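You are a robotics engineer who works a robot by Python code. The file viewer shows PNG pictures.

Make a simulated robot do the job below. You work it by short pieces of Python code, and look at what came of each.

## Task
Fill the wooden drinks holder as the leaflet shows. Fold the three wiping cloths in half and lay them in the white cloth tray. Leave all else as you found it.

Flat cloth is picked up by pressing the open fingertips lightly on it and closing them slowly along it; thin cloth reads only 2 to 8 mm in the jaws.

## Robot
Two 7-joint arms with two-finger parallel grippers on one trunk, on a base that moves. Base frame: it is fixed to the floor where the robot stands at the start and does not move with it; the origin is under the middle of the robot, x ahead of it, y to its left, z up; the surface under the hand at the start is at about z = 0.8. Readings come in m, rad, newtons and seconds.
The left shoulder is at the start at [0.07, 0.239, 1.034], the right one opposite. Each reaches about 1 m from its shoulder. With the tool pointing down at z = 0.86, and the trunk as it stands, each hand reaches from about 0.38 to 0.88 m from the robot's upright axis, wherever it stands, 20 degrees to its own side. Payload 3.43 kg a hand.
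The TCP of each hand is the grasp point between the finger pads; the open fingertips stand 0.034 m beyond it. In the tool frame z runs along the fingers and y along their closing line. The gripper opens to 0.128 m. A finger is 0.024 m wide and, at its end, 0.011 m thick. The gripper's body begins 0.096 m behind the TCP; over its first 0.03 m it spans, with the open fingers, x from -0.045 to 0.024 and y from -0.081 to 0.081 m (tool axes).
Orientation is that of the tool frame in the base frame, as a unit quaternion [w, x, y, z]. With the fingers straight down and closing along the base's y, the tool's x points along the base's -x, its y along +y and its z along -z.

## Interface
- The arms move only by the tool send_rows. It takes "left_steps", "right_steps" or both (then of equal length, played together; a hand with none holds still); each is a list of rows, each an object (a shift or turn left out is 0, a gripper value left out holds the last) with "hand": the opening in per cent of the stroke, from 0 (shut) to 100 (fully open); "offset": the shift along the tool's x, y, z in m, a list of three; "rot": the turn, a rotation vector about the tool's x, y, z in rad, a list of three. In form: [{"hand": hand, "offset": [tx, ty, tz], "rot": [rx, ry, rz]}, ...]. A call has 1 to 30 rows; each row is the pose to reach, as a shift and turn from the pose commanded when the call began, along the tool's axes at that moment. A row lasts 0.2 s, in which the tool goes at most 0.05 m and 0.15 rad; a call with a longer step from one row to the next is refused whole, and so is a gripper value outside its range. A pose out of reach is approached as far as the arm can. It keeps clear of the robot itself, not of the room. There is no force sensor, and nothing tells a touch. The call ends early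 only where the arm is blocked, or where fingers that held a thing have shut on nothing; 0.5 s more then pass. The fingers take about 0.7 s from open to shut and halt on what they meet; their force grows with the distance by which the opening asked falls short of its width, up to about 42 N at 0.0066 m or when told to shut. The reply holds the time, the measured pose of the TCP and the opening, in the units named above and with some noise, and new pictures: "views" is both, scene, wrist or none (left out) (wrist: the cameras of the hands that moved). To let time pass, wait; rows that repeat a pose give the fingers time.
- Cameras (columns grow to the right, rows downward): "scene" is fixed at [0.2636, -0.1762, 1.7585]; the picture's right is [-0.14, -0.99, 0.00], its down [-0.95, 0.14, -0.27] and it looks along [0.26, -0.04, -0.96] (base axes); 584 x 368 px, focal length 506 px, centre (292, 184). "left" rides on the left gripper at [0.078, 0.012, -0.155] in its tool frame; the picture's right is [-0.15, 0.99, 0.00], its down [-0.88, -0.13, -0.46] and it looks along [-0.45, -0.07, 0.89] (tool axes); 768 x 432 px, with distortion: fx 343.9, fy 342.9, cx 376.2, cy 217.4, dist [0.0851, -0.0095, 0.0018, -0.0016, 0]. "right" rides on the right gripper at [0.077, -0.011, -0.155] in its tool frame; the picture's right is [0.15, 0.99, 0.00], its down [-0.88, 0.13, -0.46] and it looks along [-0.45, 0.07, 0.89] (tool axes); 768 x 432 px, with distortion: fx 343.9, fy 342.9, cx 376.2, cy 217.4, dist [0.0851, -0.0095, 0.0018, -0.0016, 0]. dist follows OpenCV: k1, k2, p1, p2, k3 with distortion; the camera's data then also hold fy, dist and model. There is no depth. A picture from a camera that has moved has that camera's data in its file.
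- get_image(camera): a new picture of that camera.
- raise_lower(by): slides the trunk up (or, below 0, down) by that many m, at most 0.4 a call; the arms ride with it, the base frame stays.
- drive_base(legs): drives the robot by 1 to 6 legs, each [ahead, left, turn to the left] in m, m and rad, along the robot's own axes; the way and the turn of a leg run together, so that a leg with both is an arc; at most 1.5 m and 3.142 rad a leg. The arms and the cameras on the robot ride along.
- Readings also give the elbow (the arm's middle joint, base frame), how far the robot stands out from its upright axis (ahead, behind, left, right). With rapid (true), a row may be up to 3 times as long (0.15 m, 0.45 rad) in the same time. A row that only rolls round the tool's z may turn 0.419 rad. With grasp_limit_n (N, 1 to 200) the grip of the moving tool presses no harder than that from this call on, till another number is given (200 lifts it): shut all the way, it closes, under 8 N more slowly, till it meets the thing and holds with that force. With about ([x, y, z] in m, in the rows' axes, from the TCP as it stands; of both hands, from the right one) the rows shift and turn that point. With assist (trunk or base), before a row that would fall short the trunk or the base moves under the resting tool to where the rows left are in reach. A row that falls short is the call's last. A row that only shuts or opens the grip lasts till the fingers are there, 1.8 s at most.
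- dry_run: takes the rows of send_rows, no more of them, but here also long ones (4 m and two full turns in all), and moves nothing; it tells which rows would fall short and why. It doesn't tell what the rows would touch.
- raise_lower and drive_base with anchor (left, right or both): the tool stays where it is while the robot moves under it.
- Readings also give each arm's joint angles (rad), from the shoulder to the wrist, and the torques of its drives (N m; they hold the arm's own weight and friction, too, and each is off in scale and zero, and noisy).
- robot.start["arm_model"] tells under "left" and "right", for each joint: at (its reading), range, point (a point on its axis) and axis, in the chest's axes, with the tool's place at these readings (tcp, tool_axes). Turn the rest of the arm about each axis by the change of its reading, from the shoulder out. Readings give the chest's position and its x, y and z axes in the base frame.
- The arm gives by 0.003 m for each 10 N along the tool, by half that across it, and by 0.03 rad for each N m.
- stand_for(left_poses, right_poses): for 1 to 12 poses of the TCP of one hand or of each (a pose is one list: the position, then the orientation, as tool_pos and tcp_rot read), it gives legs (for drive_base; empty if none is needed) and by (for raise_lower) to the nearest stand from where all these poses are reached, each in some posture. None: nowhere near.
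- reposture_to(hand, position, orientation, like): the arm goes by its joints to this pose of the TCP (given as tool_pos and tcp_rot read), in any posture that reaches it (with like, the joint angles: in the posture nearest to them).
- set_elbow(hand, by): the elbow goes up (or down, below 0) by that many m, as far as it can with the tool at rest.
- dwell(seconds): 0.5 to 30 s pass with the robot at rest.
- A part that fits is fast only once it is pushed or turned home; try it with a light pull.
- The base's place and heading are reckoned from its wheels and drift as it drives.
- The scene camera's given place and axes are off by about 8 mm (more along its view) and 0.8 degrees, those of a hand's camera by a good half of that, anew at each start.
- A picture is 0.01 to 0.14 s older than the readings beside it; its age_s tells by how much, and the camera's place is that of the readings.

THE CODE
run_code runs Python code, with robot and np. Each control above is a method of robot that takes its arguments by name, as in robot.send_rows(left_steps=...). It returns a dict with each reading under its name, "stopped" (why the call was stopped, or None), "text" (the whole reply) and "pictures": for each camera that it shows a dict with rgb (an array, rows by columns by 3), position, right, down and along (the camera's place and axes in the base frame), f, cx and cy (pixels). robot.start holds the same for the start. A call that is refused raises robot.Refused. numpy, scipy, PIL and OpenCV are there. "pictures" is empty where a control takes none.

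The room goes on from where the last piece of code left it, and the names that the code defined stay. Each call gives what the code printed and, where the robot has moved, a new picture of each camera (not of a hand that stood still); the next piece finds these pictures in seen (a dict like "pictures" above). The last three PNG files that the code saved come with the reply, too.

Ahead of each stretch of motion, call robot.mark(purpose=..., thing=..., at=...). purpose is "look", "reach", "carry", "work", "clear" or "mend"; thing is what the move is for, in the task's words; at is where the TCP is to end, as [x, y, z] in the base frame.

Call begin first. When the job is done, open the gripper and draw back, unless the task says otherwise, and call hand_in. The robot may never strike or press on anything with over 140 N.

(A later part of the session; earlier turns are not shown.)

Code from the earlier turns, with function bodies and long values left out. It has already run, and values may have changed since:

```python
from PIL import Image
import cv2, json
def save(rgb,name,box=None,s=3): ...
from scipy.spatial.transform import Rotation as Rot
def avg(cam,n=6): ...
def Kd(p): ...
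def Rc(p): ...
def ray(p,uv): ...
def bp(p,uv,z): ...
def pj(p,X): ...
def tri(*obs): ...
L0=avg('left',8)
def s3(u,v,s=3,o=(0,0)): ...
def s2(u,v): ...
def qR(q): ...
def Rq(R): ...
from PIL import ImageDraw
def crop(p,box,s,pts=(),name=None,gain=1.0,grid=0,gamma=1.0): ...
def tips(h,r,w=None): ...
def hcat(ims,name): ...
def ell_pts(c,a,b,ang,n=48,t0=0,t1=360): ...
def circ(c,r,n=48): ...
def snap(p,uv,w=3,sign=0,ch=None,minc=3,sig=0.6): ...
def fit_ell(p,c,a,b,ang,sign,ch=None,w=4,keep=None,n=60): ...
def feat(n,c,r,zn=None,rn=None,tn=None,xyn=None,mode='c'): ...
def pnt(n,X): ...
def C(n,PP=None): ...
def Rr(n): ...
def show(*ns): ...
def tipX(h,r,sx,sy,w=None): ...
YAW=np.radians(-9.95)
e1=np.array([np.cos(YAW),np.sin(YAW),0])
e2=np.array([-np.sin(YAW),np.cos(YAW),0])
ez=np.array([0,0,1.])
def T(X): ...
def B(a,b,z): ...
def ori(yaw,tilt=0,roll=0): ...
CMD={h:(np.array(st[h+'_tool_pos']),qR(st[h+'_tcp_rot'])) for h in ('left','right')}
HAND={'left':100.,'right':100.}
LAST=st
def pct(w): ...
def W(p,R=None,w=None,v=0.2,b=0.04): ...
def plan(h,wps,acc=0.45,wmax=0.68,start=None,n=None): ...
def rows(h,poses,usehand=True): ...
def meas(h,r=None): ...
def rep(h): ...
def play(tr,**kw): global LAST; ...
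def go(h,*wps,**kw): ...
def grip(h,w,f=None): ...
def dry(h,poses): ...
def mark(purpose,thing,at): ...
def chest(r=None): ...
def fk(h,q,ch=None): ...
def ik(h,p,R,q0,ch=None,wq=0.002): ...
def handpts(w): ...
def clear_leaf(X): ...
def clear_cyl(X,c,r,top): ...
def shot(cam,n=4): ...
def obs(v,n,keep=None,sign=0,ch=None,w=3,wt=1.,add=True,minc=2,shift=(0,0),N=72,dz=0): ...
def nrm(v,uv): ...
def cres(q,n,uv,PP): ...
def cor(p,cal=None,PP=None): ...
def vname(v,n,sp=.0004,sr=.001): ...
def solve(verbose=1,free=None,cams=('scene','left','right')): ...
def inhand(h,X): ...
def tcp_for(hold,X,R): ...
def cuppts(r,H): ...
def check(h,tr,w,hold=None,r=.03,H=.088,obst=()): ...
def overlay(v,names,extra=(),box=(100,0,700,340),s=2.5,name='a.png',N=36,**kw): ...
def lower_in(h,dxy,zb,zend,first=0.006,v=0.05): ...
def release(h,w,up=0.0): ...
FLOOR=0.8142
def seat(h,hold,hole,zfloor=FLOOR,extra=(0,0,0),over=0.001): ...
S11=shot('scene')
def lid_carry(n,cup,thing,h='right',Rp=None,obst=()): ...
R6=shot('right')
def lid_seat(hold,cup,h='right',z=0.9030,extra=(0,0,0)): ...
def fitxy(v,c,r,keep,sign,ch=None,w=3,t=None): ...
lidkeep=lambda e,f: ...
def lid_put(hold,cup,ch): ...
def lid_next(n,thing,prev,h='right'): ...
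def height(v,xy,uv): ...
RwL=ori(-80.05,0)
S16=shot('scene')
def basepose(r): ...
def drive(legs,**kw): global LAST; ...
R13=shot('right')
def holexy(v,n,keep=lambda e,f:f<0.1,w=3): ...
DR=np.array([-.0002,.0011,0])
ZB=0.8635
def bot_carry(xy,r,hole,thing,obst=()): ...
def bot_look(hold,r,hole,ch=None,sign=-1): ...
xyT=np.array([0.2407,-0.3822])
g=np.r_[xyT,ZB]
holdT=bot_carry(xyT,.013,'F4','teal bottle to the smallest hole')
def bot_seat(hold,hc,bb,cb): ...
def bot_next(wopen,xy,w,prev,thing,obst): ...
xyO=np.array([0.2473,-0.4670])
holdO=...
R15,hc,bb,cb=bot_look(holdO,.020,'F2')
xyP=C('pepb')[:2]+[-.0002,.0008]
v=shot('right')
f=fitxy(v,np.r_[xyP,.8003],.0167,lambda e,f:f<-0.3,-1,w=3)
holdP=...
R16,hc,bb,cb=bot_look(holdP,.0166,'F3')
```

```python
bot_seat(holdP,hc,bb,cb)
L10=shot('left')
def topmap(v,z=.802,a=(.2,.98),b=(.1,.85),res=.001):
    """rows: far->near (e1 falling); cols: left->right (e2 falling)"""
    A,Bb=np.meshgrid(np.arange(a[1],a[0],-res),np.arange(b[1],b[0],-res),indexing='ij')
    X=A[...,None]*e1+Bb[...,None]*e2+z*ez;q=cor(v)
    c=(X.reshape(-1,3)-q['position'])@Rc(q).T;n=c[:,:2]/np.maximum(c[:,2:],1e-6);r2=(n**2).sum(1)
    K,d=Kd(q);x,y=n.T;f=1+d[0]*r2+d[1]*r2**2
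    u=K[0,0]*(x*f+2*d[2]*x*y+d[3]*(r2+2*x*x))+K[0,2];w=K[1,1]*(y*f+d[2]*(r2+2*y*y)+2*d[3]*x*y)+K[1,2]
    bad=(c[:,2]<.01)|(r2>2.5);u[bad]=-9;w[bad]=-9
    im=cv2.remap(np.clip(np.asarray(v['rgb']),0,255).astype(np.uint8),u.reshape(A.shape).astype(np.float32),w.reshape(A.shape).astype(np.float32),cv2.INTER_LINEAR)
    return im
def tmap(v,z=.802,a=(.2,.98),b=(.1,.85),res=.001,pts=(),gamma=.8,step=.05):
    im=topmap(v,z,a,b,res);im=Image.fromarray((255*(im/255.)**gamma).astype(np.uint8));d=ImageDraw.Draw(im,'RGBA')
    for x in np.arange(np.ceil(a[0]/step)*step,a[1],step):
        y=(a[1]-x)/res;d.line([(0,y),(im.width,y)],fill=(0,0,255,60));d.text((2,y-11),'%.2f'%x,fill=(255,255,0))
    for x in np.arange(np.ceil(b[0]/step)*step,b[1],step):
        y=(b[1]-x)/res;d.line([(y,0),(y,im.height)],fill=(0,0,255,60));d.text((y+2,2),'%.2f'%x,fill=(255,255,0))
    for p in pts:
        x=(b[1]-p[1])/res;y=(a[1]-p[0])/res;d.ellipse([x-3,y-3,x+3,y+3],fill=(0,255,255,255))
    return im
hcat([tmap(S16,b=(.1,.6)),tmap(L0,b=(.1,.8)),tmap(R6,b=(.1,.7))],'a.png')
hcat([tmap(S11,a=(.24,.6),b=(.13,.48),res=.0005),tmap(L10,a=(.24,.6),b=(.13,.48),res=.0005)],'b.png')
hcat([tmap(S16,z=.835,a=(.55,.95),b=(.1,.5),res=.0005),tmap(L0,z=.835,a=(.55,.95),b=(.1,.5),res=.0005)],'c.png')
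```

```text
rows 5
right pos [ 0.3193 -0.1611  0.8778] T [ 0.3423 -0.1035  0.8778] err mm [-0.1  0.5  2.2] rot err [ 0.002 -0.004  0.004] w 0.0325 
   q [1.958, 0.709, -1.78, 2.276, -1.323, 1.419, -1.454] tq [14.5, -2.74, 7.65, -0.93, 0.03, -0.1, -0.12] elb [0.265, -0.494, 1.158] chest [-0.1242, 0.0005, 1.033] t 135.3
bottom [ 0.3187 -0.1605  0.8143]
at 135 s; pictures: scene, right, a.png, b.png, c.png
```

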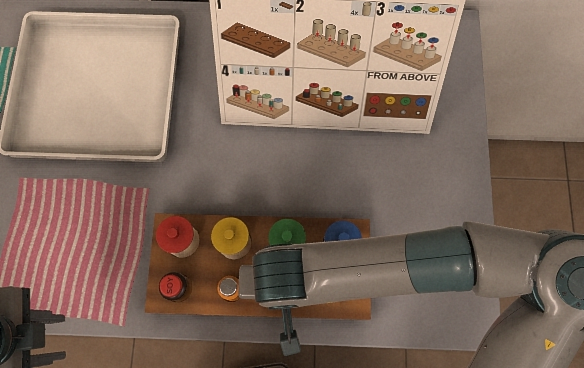

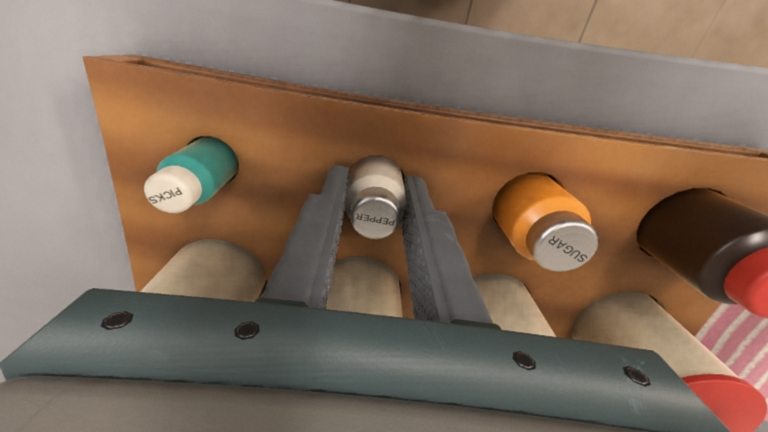

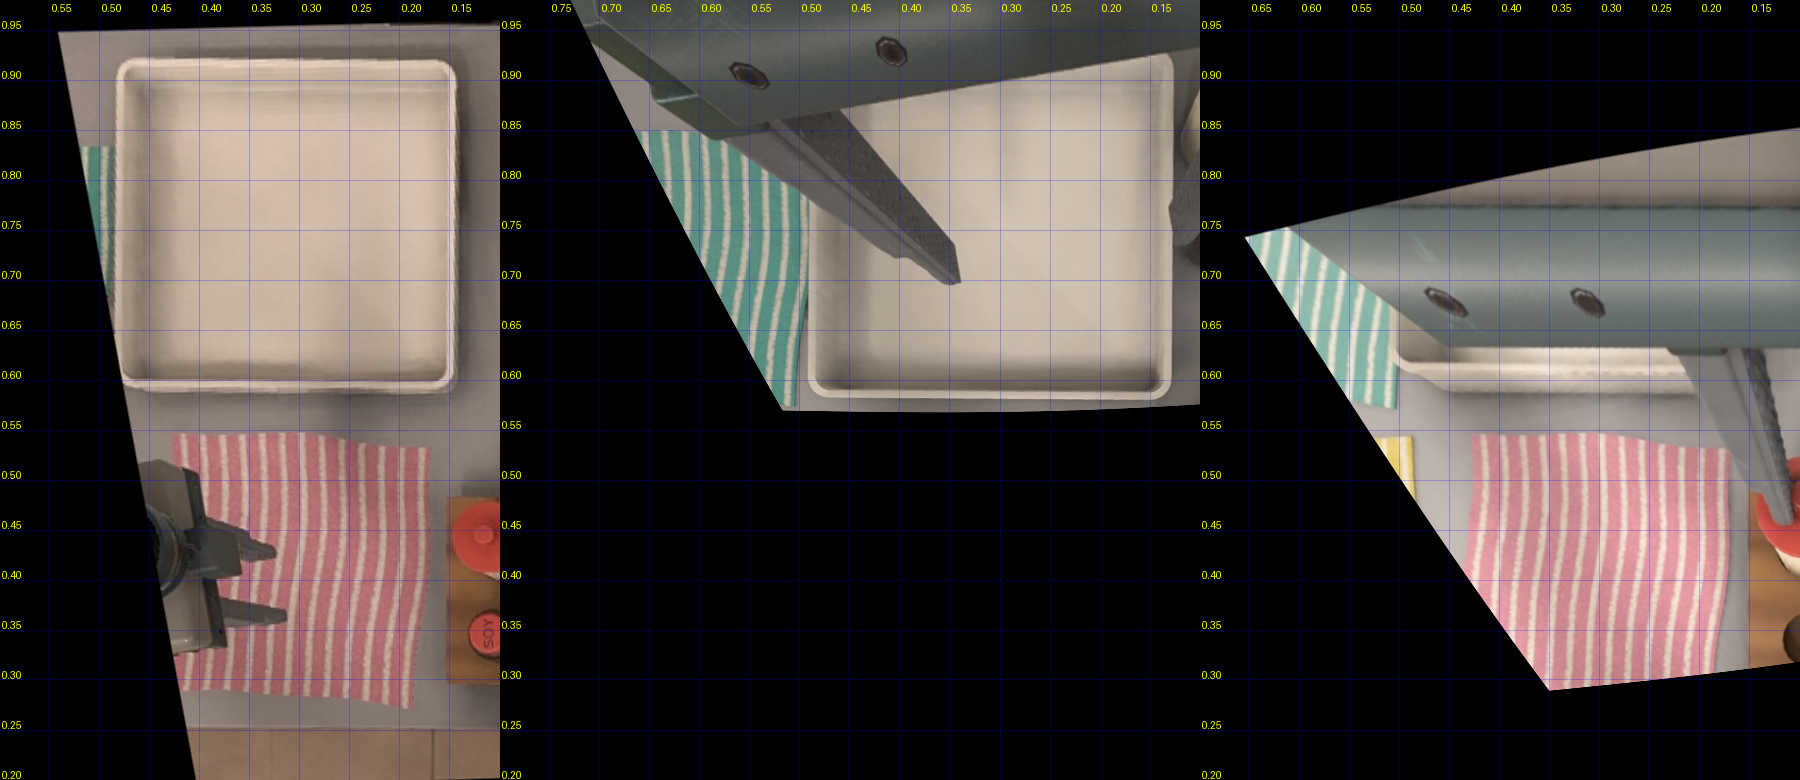

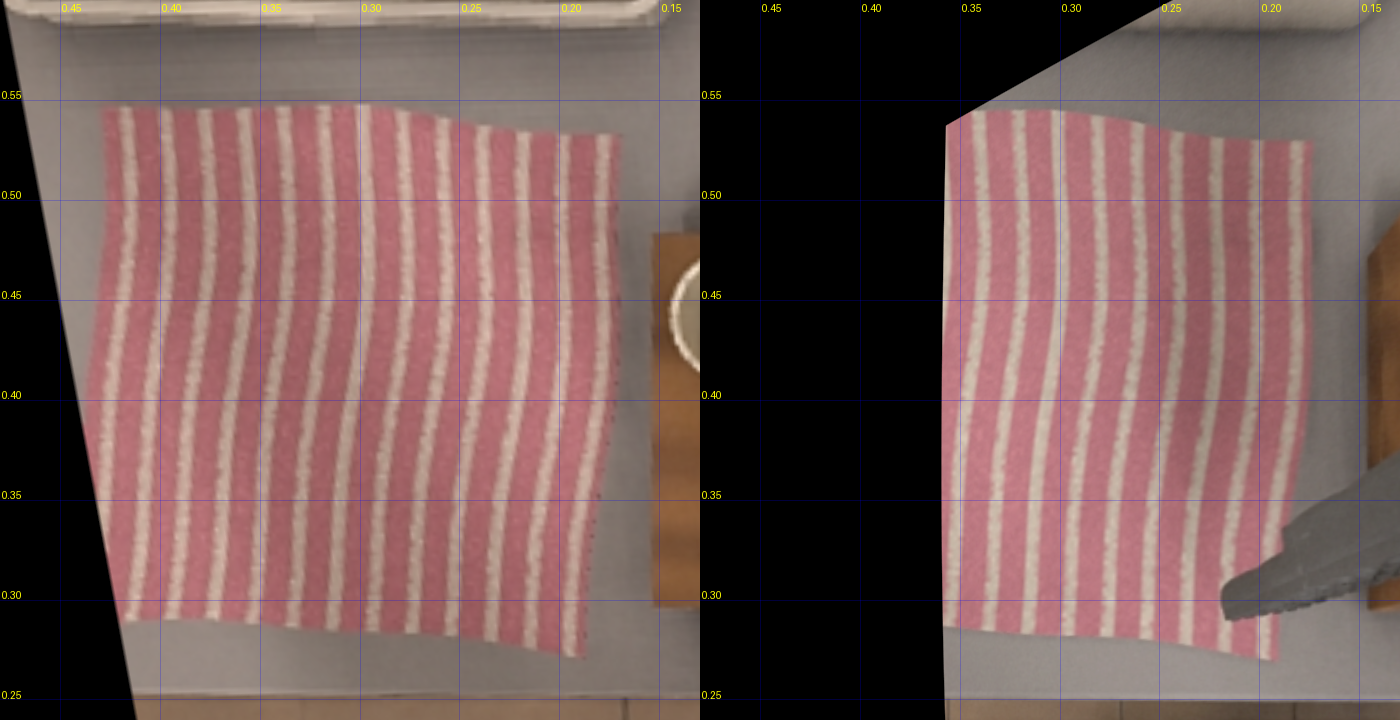

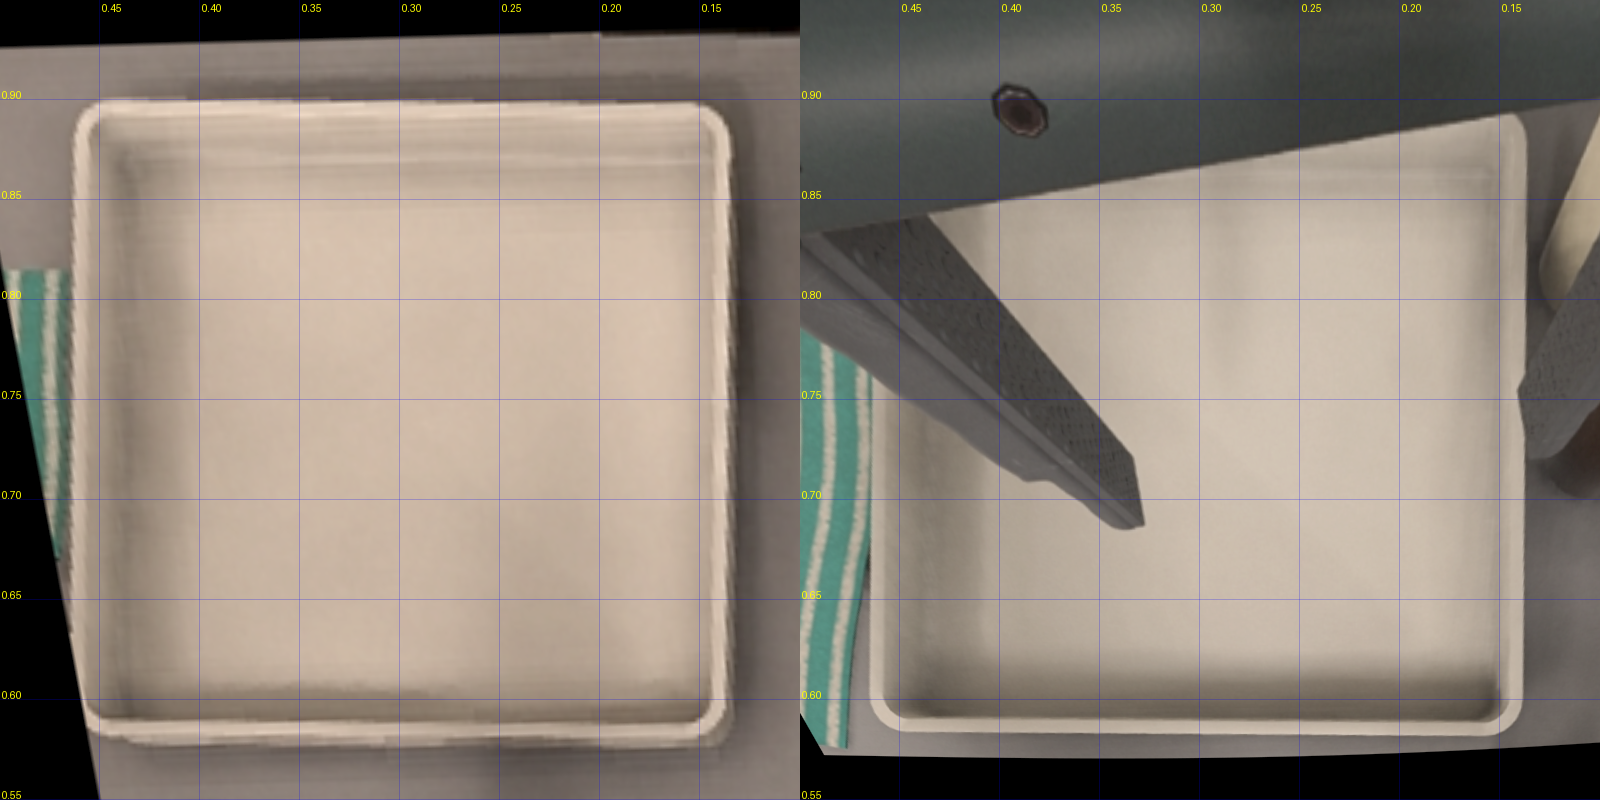

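```python
print('leg?',T(bp(cor(R13),(750,117),0.)),T(bp(cor(R13),(328,57),0.)),T(bp(cor(R13),(172,33),0.8)))
def stance_map(a,b,hd):
    bt=B(a,b,0);bc=np.r_[basepose(LAST)[:2],0];Rm=Rot.from_euler('z',basepose(LAST)[2]-hd).as_matrix()
    return lambda p,R:(Rm@(p-bt)+bc,Rm@R)
def tip2tcp(tp,R): return np.array(tp)-0.034*R[:,2]
def dry2(seq,f=lambda p,R:(p,R)):
    a={h+'_steps':rows(h,[f(*s[i])+(None,) for s in seq]) for i,h in enumerate(('left','right'))}
    r=robot.dry_run(**a);print(r['text']);return r
def pair(c1,c2,z,roll=0,sep=.212,yaw=0):
    R=ori(-90+yaw,0,roll);d=Rot.from_euler('z',np.radians(yaw)).apply(e2)
    return [(tip2tcp(B(c1,c2,z)+s*sep/2*d,R),R) for s in(1,-1)]
f=stance_map(0.0,0.46,YAW)
lay=lambda x:[pair(x,.30,.97,-35),pair(x,.30,.915,-35),pair(x-.06,.30,.87,-35),pair(x-.11,.30,.812,-35),pair(x-.13,.30,.9,-30)]
up=[f2 for f2 in [pair(.41,.62,.95)]]
dry2(up+[pair(.41,.62,.8),pair(.41,.62,.96),pair(.6,.45,.98,-15)]+lay(.87),f)
dry2(up+[pair(.71,.62,.9),pair(.71,.62,.8),pair(.71,.62,.96),pair(.73,.45,.98,-15)]+lay(.76),f)
dry2(up+[pair(.41,.305,.9),pair(.41,.305,.8),pair(.41,.305,.96)]+lay(.82),f)
```

```text
leg? [0.2975 0.7874 0.    ] [ 0.2979 -0.4692  0.    ] [ 0.2485 -0.4953  0.8   ]
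every row is in reach
every row is in reach
every row is in reach
at 135 s; pictures: scene
```

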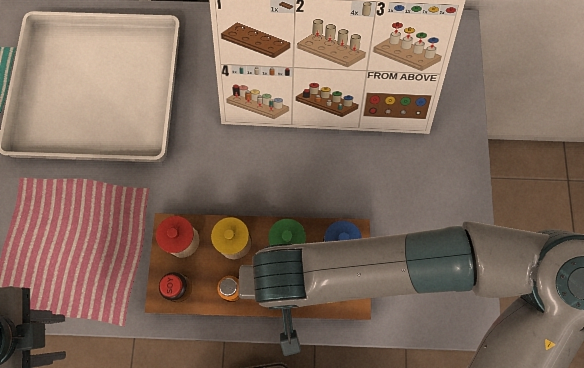

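```python
hcat([tmap(v,z=0,a=(-.5,.6),b=(0,1.3),res=.002,step=.1,gamma=.6) for v in (R15,R16,L10)],'a.png')
print([T(bp(cor(R15),uv,0)) for uv in [(767,0),(767,65)]])
```

```text
[array([0.0654, 0.9309, 0.    ]), array([0.1986, 1.0303, 0.    ])]
at 135 s; pictures: a.png
```

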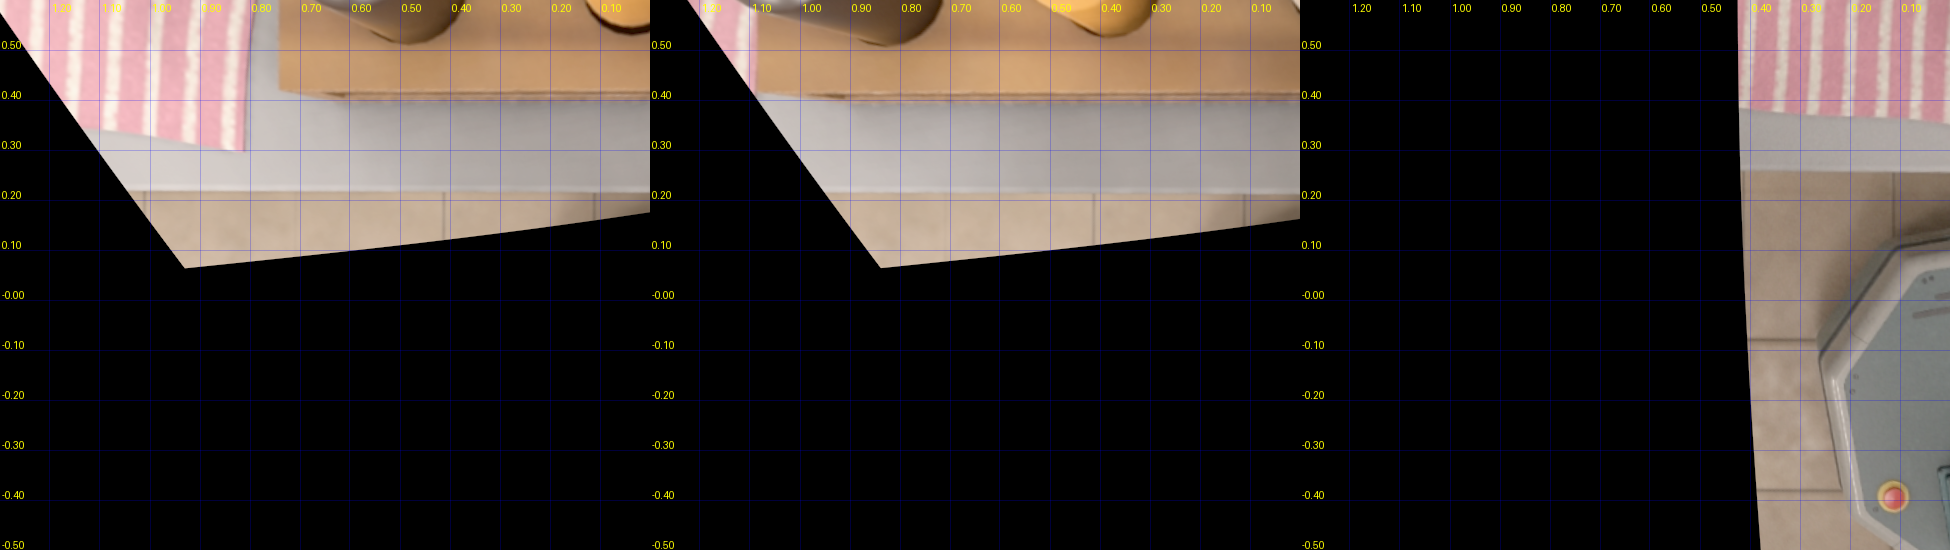

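```python
waitR=np.array([0.292,-0.04,0.98])
mark('clear','white pepper bottle',waitR)
grip('right',0.046)
p0=CMD['right'][0]
tr=plan('right',[W(p0+[0,0,.072],b=.025),W(waitR,RwL,0.045)])
check('right',tr,.046,obst=[(k,C(k),.032,.906) for k in('c1','c2','c3')]+[('or',C('F2'),.02,.886),('pep',C('F3'),.017,.881),('soy',C('F1'),.024,.9)])
play({'right':tr})
S18=shot('scene')
tb=B(0.0,0.46,0)[:2]-basepose(LAST)[:2];th=YAW-(-0.001)
V=np.array([[np.sin(th)/th,-(1-np.cos(th))/th],[(1-np.cos(th))/th,np.sin(th)/th]]);leg=np.linalg.solve(V,tb);print(tb,leg)
mark('reach','yellow cloth',B(.42,.66,.97))
drive([[float(leg[0]),float(leg[1]),float(th)]])
L11=shot('left');R17=shot('right');S19=shot('scene')
print(T(np.r_[basepose(LAST)[:2],0]))
hcat([tmap(L11,b=(.3,.85),a=(.2,.9)),tmap(R17,b=(.1,.6),a=(.2,.9)),tmap(S19,b=(.1,.6),a=(.2,.9))],'a.png')
```

```text
rows 1
right pos [ 0.3193 -0.1608  0.8758] T [ 0.3423 -0.1032  0.8758] err mm [-0.1  0.8  0.2] rot err [ 0.002 -0.004  0.004] w 0.0456 
   q [1.955, 0.709, -1.782, 2.278, -1.326, 1.417, -1.452] tq [15.67, -3.06, 8.44, -1.06, 0.04, 0.09, -0.14] elb [0.266, -0.493, 1.157] chest [-0.1241, 0.0005, 1.0329] t 135.8
14 {'leaf': 9.0, 'c1': 0.093, 'c2': 0.052, 'c3': 0.043, 'or': 0.038, 'pep': 0.006, 'soy': 0.059}
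every row is in reach
rows 14
right pos [ 0.2908 -0.0401  0.9807] T [0.2934 0.0108 0.9807] err mm [-1.2 -0.1  0.7] rot err [ 0.    -0.003  0.003] w 0.0456 
   q [2.302, 0.377, -1.848, 2.122, -0.969, 1.269, -0.019] tq [15.19, -0.43, 7.58, -3.27, 0.04, 0.12, -0.21] elb [0.253, -0.367, 1.301] chest [-0.1243, 0.0011, 1.0334] t 139.8
[0.2075 0.4529] [0.1679 0.4697]
time: 142.8
left_tool_pos: [0.5242, 0.5747, 0.9691]
left_tcp_rot: [0.0, 0.765, 0.643, -0.001]
left_width: 0.044
left_joint angles: [1.885, 0.813, -1.382, 2.279, 2.009, -1.735, -0.051]
left_joint torques: [23.57, -0.52, 4.99, -4.16, -0.25, -0.02, -0.08]
left_elbow: [0.532, 0.907, 1.137]
right_tool_pos: [0.4823, 0.3363, 0.9812]
right_tcp_rot: [0.001, 0.764, 0.645, 0.001]
right_width: 0.0456
right_joint angles: [2.302, 0.377, -1.848, 2.122, -0.967, 1.269, -0.019]
right_joint torques: [14.36, -1.49, 7.4, -3.69, -0.06, 0.04, -0.18]
right_elbow: [0.39, 0.021, 1.301]
trunk travel left (down, up): [-0.514, 0.426]
robot x, y, heading: [0.0772, 0.4497, -0.172]
stands out: [0.48, 0.3, 0.6, 0.44]
chest position: [0.0806, 0.4481, 1.0334]
chest axes: [[0.9854, -0.1702, -0.0032], [0.1702, 0.9854, 0.0003], [0.0031, -0.0008, 1.0]]
left pos [0.5242 0.5747 0.9691] T [0.417  0.6566 0.9691] err mm [ 0.4 -1.3 -0.5] rot err [-0.001  0.002 -0.001] w 0.044 
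   q [1.885, 0.813, -1.382, 2.279, 2.009, -1.735, -0.051] tq [23.57, -0.52, 4.99, -4.16, -0.25, -0.02, -0.08] elb [0.532, 0.907, 1.137] chest [0.0806, 0.4481, 1.0334] t 142.8
right pos [0.4823 0.3363 0.9812] T [0.4169 0.4146 0.9812] err mm [-1.9 -2.3  1.2] rot err [-0.    -0.003  0.002] w 0.0456 
   q [2.302, 0.377, -1.848, 2.122, -0.967, 1.269, -0.019] tq [14.36, -1.49, 7.4, -3.69, -0.06, 0.04, -0.18] elb [0.39, 0.021, 1.301] chest [0.0806, 0.4481, 1.0334] t 142.8
[-0.0017  0.4563  0.    ]
at 143 s; pictures: scene, right, left, a.png
```

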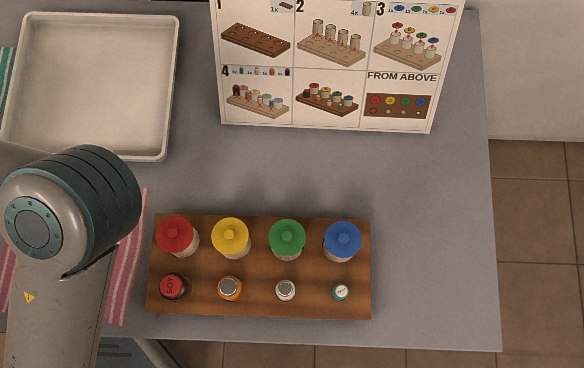

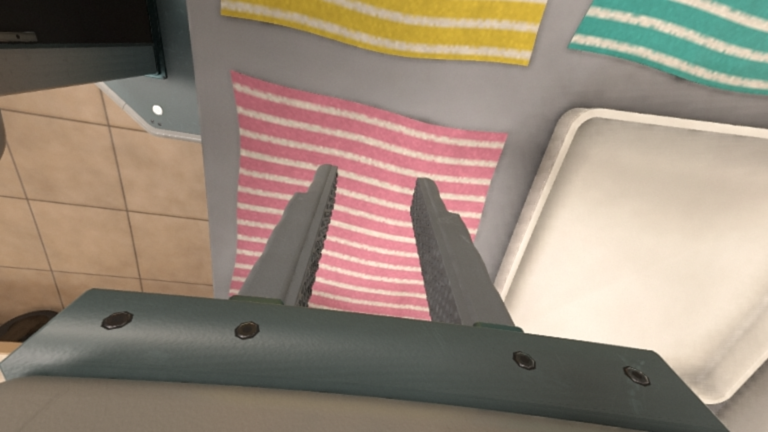

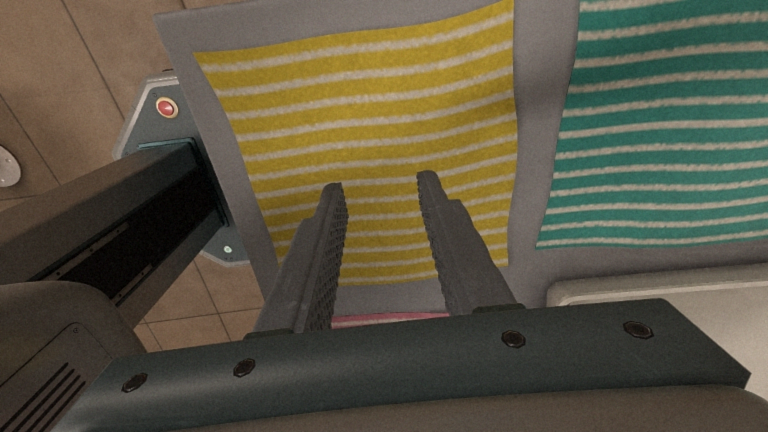

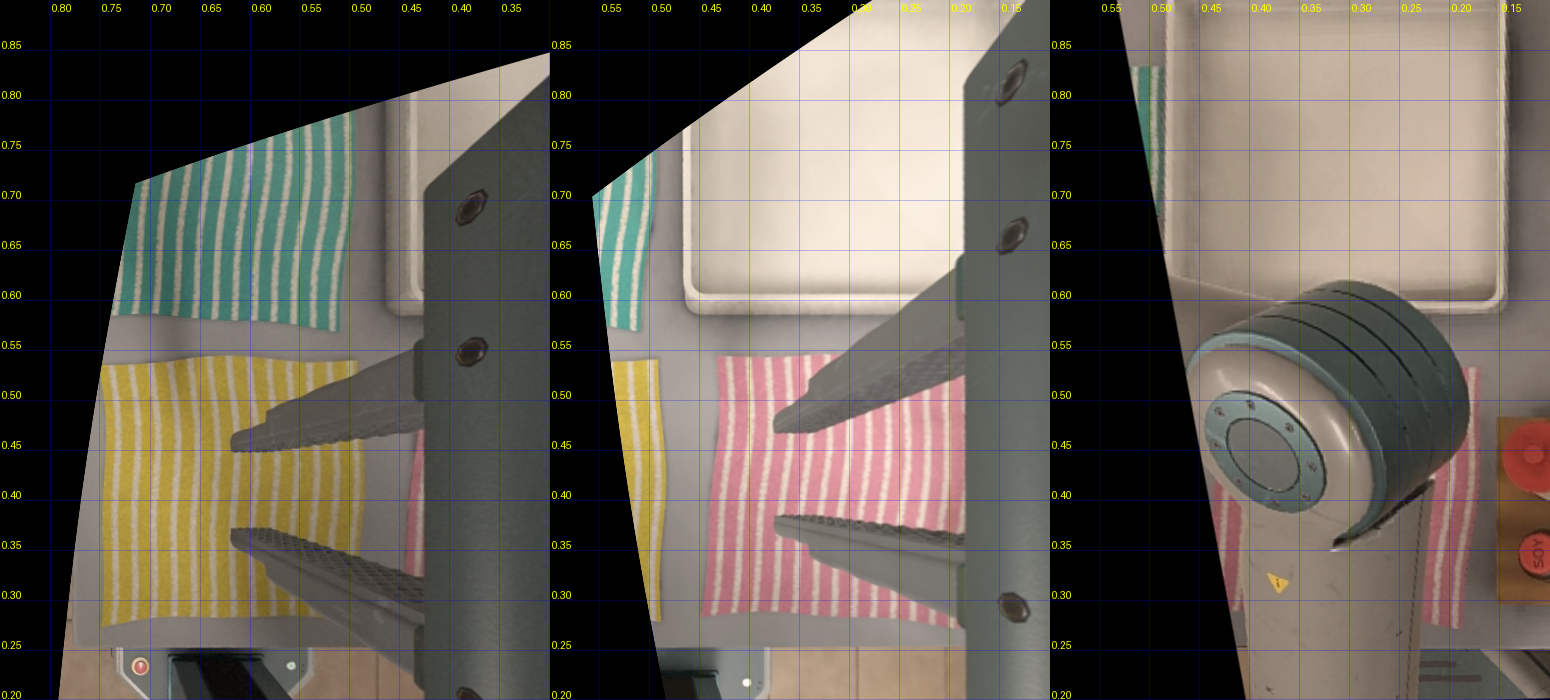

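```python
hcat([tmap(L11,b=(.46,.78),a=(.25,.57),res=.0004,step=.02),tmap(R17,b=(.40,.58),a=(.25,.57),res=.0004,step=.02)],'a.png')
hcat([tmap(R17,z=.835,b=(.13,.5),a=(.55,.92),res=.0005,step=.02),tmap(R17,b=(.15,.47),a=(.25,.57),res=.0004,step=.02)],'b.png')
CMD['right']=(meas('right')[0],CMD['right'][1]);CMD['left']=(meas('left')[0]+[0,0,.0005],CMD['left'][1])
```

```text
at 143 s; pictures: a.png, b.png
```

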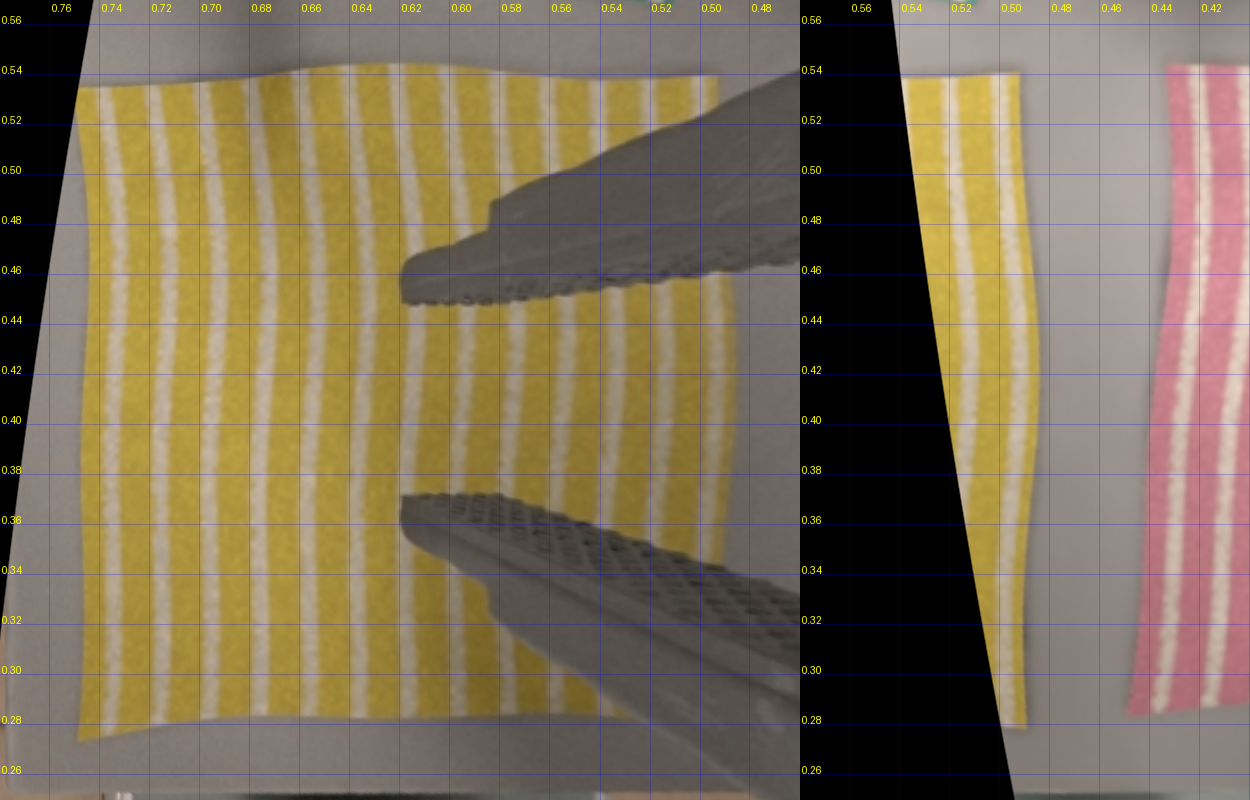

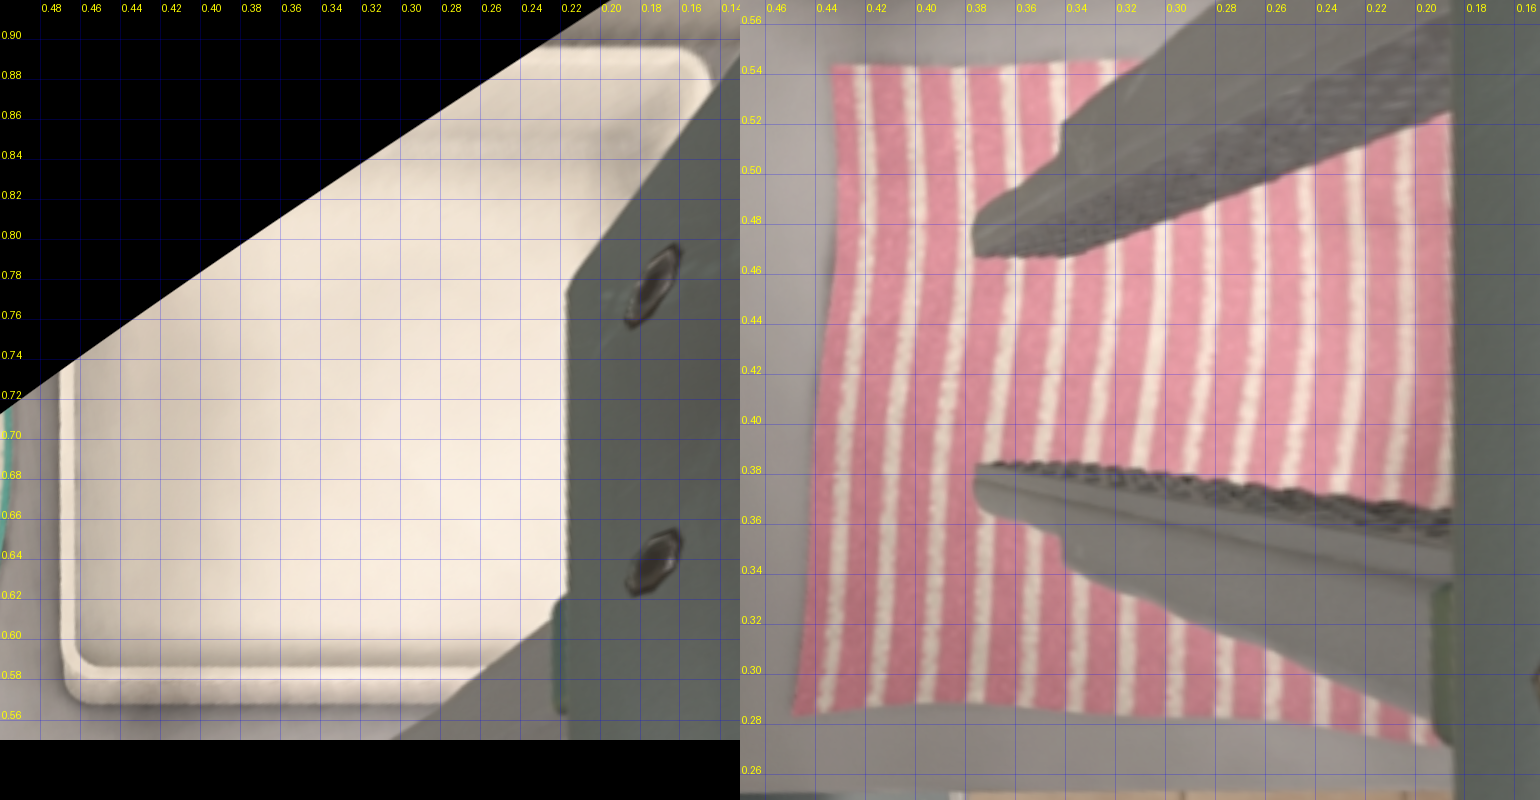

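```python
def plan2(wl,wr,**kw):
    n=max(len(plan('left',wl,**kw)),len(plan('right',wr,**kw)))
    return {'left':plan('left',wl,n=n,**kw),'right':plan('right',wr,n=n,**kw)}
def dryp(tr):
    r=robot.dry_run(**{h+'_steps':rows(h,[(p,R,None) for p,R,_ in v[:30]]) for h,v in tr.items()});print(len(tr['left']),r['text']);assert 'every row' in r['text']
ZP=0.834
def to_pinch(pl,pr,thing,pre=((),()),w=0.046):
    d=np.array(pl)-np.array(pr);yaw=-np.degrees(np.arctan2(d[0],d[1]));R=ori(-90+yaw);print('yaw',yaw,'sep',np.linalg.norm(d))
    wp=[list(q)+[W(B(*p,ZP+.045),R,w,b=.03),W(B(*p,ZP+.012),v=.1,b=.005),W(B(*p,ZP),v=.03)] for p,q in zip((pl,pr),pre)]
    tr=plan2(*wp);dryp(tr)
    mark('reach',thing,B(*pl,ZP));play(tr)
to_pinch((.407,.721),(.410,.511),'yellow cloth')
```

```text
yaw 0.8184554616886153 sep 0.21002142747824562
8 every row is in reach
rows 8
left pos [0.5257 0.6408 0.8356] T [0.4071 0.722  0.8356] err mm [0.2 1.  1.6] rot err [-0.002 -0.001 -0.005] w 0.0445 
   q [1.639, 1.03, -1.508, 2.428, 1.681, -1.623, -0.161] tq [18.53, 0.25, 2.87, -1.23, 0.04, 0.37, -0.05] elb [0.491, 0.976, 1.052] chest [0.0803, 0.4497, 1.0327] t 145.1
right pos [0.4931 0.4336 0.8355] T [0.4108 0.5123 0.8355] err mm [1.  1.1 1.5] rot err [-0.004 -0.001  0.001] w 0.0456 
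   q [2.103, 0.063, -1.984, 2.079, -1.229, 1.025, 0.222] tq [14.66, 1.05, 6.37, -1.75, 0.06, -0.11, -0.21] elb [0.477, 0.14, 1.24] chest [0.0803, 0.4497, 1.0327] t 145.1
at 145 s; pictures: scene, right, left
```

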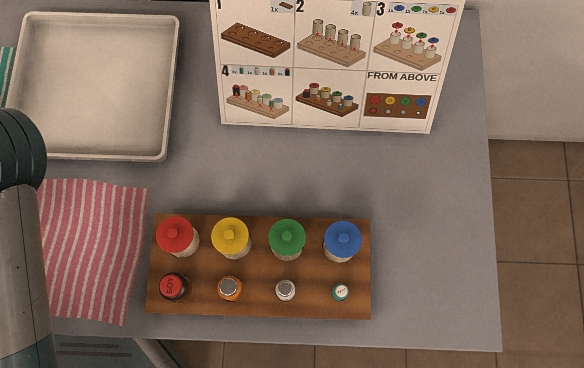

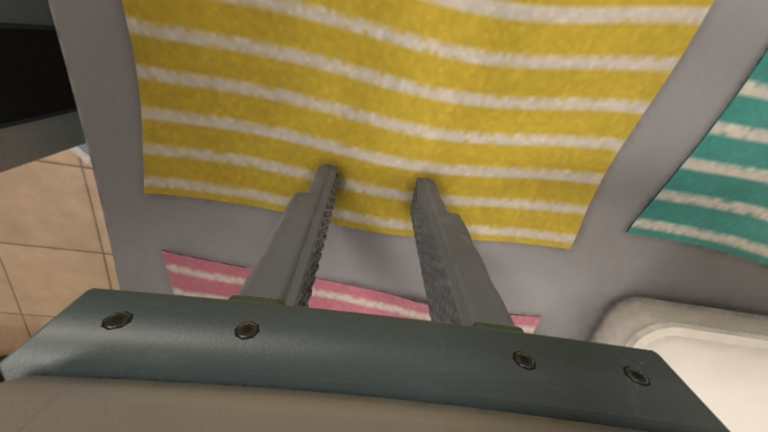

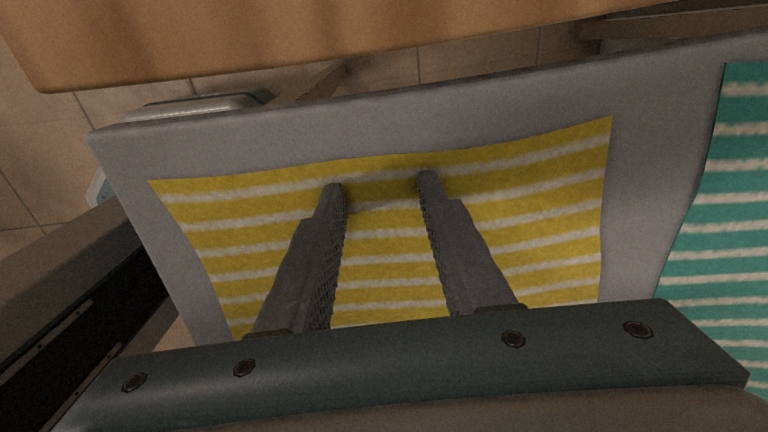

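```python
def pinch(thing):
    mark('work',thing,CMD['left'][0])
    ws=[.040,.034,.028,.022,.016,.010,.004,0,0]
    play({h:[(CMD[h][0],CMD[h][1],pct(w)) for w in ws] for h in('left','right')},grasp_limit_n=40)
pinch('yellow cloth pinched on its middle line')
L12=shot('left');R18=shot('right')
hcat([tmap(L12,b=(.6,.8),a=(.25,.57),res=.0004,step=.02),tmap(R18,b=(.44,.64),a=(.25,.57),res=.0004,step=.02)],'a.png')
```

```text
STOPPED time: 146.2
left_tool_pos: [0.5257, 0.6406, 0.8358]
left_tcp_rot: [0.001, 0.762, 0.647, 0.001]
left_width: 0.0409
left_joint angles: [1.642, 1.028, -1.508, 2.429, 1.684, -1.625, -0.157]
left_joint torques: [21.55, 0.05, 4.66, -1.5, -0.13, 0.03, -0.04]
left_elbow: [0.491, 0.976, 1.052]
right_tool_pos: [0.493, 0.4336, 0.8358]
right_tcp_rot: [0.002, 0.761, 0.649, -0.002]
right_width: 0.0378
right_joint angles: [2.105, 0.065, -1.983, 2.079, -1.225, 1.026, 0.222]
right_joint torques: [16.78, 2.32, 7.53, -1.68, -0.04, 0.05, -0.14]
right_elbow: [0.477, 0.14, 1.24]
left joints allow a turn about the tool's z of: [2.793, -3.142]
right joints allow a turn about the tool's z of: [3.142, -3.316]
trunk travel left (down, up): [-0.513, 0.427]
robot x, y, heading: [0.0771, 0.4497, -0.172]
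stands out: [0.53, 0.3, 0.66, 0.32]
chest position: [0.0811, 0.4499, 1.0322]
chest axes: [[0.9854, -0.1701, -0.0035], [0.1701, 0.9854, -0.0015], [0.0037, 0.0009, 1.0]]
stopped in row 1 (left hand): the held thing left the tool; the commanded pose is now the measured one
left pos [0.5257 0.6406 0.8358] T [0.4071 0.7218 0.8358] err mm [0.2 0.8 1.8] rot err [-0.    -0.003 -0.003] w 0.0409 
   q [1.642, 1.028, -1.508, 2.429, 1.684, -1.625, -0.157] tq [21.55, 0.05, 4.66, -1.5, -0.13, 0.03, -0.04] elb [0.491, 0.976, 1.052] chest [0.0811, 0.4499, 1.0322] t 146.2
right pos [0.493  0.4336 0.8358] T [0.4107 0.5123 0.8358] err mm [0.9 1.1 1.8] rot err [-0.006  0.     0.001] w 0.0378 
   q [2.105, 0.065, -1.983, 2.079, -1.225, 1.026, 0.222] tq [16.78, 2.32, 7.53, -1.68, -0.04, 0.05, -0.14] elb [0.477, 0.14, 1.24] chest [0.0811, 0.4499, 1.0322] t 146.2
Traceback (most recent call last):
  File "code49", line 5, in <module>
    pinch('yellow cloth pinched on its middle line')
    ~~~~~^^^^^^^^^^^^^^^^^^^^^^^^^^^^^^^^^^^^^^^^^^^
  File "code49", line 4, in pinch
    play({h:[(CMD[h][0],CMD[h][1],pct(w)) for w in ws] for h in('left','right')},grasp_limit_n=40)
    ~~~~^^^^^^^^^^^^^^^^^^^^^^^^^^^^^^^^^^^^^^^^^^^^^^^^^^^^^^^^^^^^^^^^^^^^^^^^^^^^^^^^^^^^^^^^^^
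  File "code9", line 63, in play
    raise RuntimeError('stopped')
RuntimeError: stopped
at 146 s; pictures: scene, right, left
```

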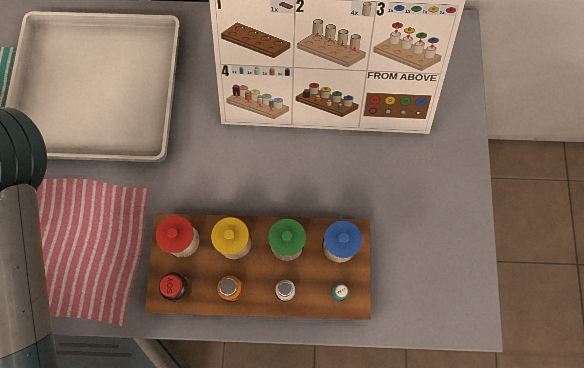

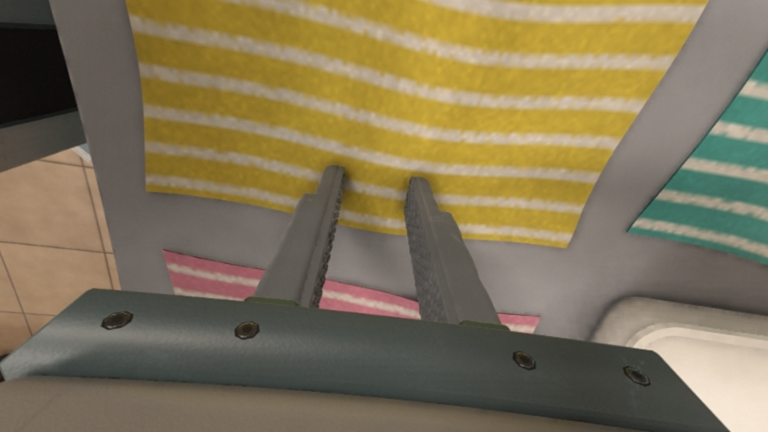

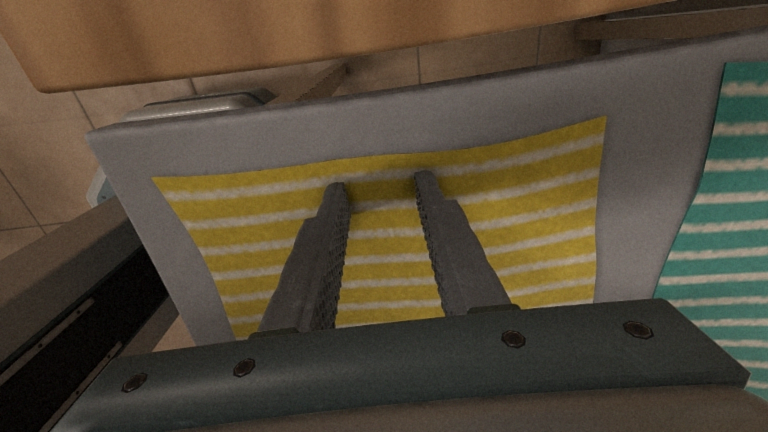

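```python
def resync():
    for h in CMD: CMD[h]=meas(h);HAND[h]=pct(LAST[h+'_width'])
resync()
ws=[.037,.031,.025,.019,.013,.006,0,0]
play({h:[(np.r_[CMD[h][0][:2],ZP-.0003],CMD[h][1],pct(w)) for w in ws] for h in('left','right')},grasp_limit_n=40)
L12=shot('left');R18=shot('right')
hcat([tmap(L12,b=(.6,.8),a=(.25,.57),res=.0004,step=.02),tmap(R18,b=(.44,.64),a=(.25,.57),res=.0004,step=.02)],'a.png')
```

```text
rows 8
left pos [0.526  0.6401 0.8356] T [0.4075 0.7214 0.8356] err mm [ 0.3 -0.5  1.9] rot err [ 0.002 -0.006 -0.001] w 0.002 
   q [1.639, 1.026, -1.508, 2.431, 1.677, -1.625, -0.155] tq [19.4, 0.63, 3.72, -1.58, -0.19, -0.38, -0.1] elb [0.492, 0.975, 1.052] chest [0.0805, 0.4496, 1.0325] t 153.0
right pos [0.4929 0.4338 0.8355] T [0.4105 0.5124 0.8355] err mm [-0.1  0.2  1.8] rot err [0. 0. 0.] w 0.0042 
   q [2.103, 0.063, -1.983, 2.079, -1.229, 1.026, 0.223] tq [14.65, 1.26, 5.46, -1.22, 0.08, 0.14, -0.14] elb [0.477, 0.14, 1.239] chest [0.0805, 0.4496, 1.0325] t 153.0
at 153 s; pictures: scene, right, left, a.png
```

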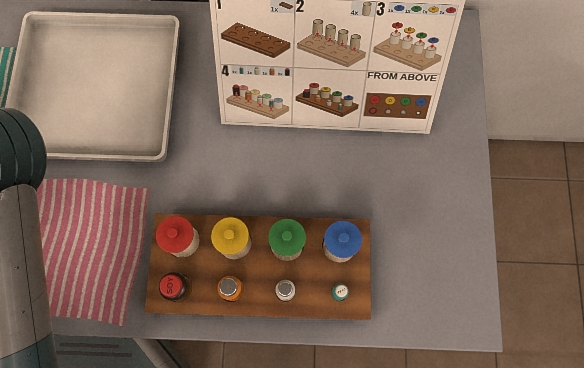

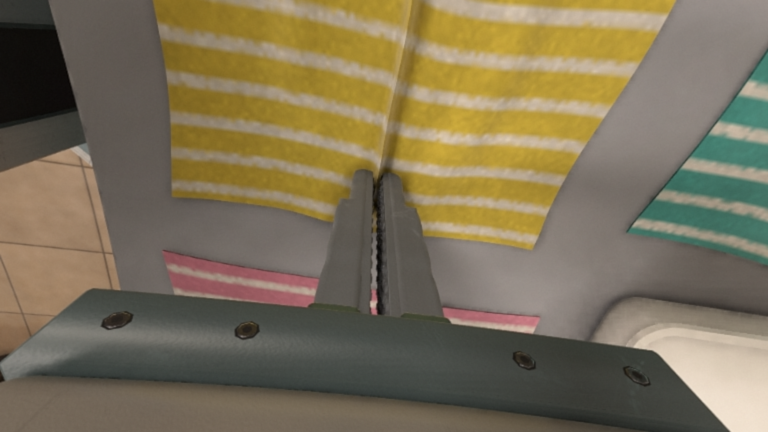

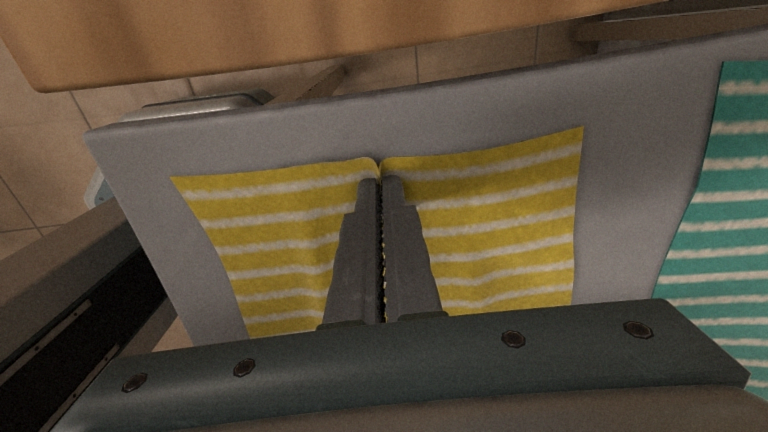

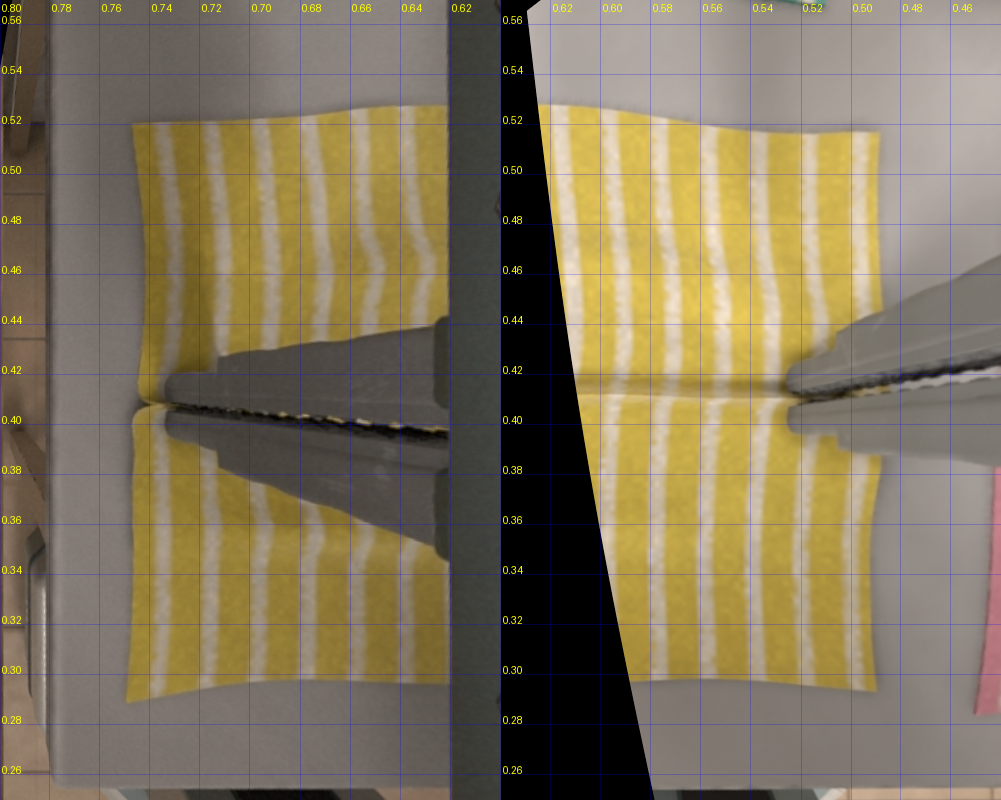

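```python
def tipT(h):
    p,R=CMD[h];return T(p+0.034*R[:,2])
def pairW(c1,c2,z,roll=0,sep=.21,yaw=0,**kw):
    return [W(p,R,**kw) for p,R in pair(c1,c2,z,roll,sep,yaw)]
def run2(*pw,**kw):
    tr=plan2([x[0] for x in pw],[x[1] for x in pw],**kw);dryp(tr);return play(tr)
sepY=float(np.linalg.norm(CMD['left'][0]-CMD['right'][0]));print(sepY)
mark('work','yellow cloth folded in half by lifting its middle line',B(.41,.72,1.01))
run2(pairW(.409,.6165,.92,0,sepY,0.8,v=.09,b=.03),pairW(.43,.60,.975,0,sepY,0,v=.12))
L13=shot('left');R19=shot('right')
hcat([crop(L13,(230,0,530,330),3,gamma=.7),crop(R19,(230,0,530,330),3)],'a.png')
```

```text
0.20956691055603216
10 every row is in reach
rows 10
left pos [0.5453 0.6183 1.0088] T [0.4303 0.7032 1.0088] err mm [-0.  -1.6 -0.2] rot err [-0.004 -0.001  0.002] w 0.002 
   q [1.936, 0.901, -1.347, 2.19, 2.061, -1.833, -0.19] tq [23.33, -2.17, 5.1, -4.54, -0.12, -0.11, 0.03] elb [0.506, 0.939, 1.144] chest [0.0812, 0.4495, 1.0326] t 156.3
right pos [0.5093 0.4134 1.0084] T [0.4302 0.4952 1.0084] err mm [ 0.2 -0.1 -0.6] rot err [0.003 0.003 0.001] w 0.0022 
   q [2.281, 0.204, -1.77, 1.913, -0.913, 1.332, -0.012] tq [15.66, 1.61, 7.47, -3.7, 0.0, 0.2, -0.17] elb [0.419, 0.091, 1.306] chest [0.0812, 0.4495, 1.0326] t 156.3
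at 157 s; pictures: scene, right, left, a.png
```

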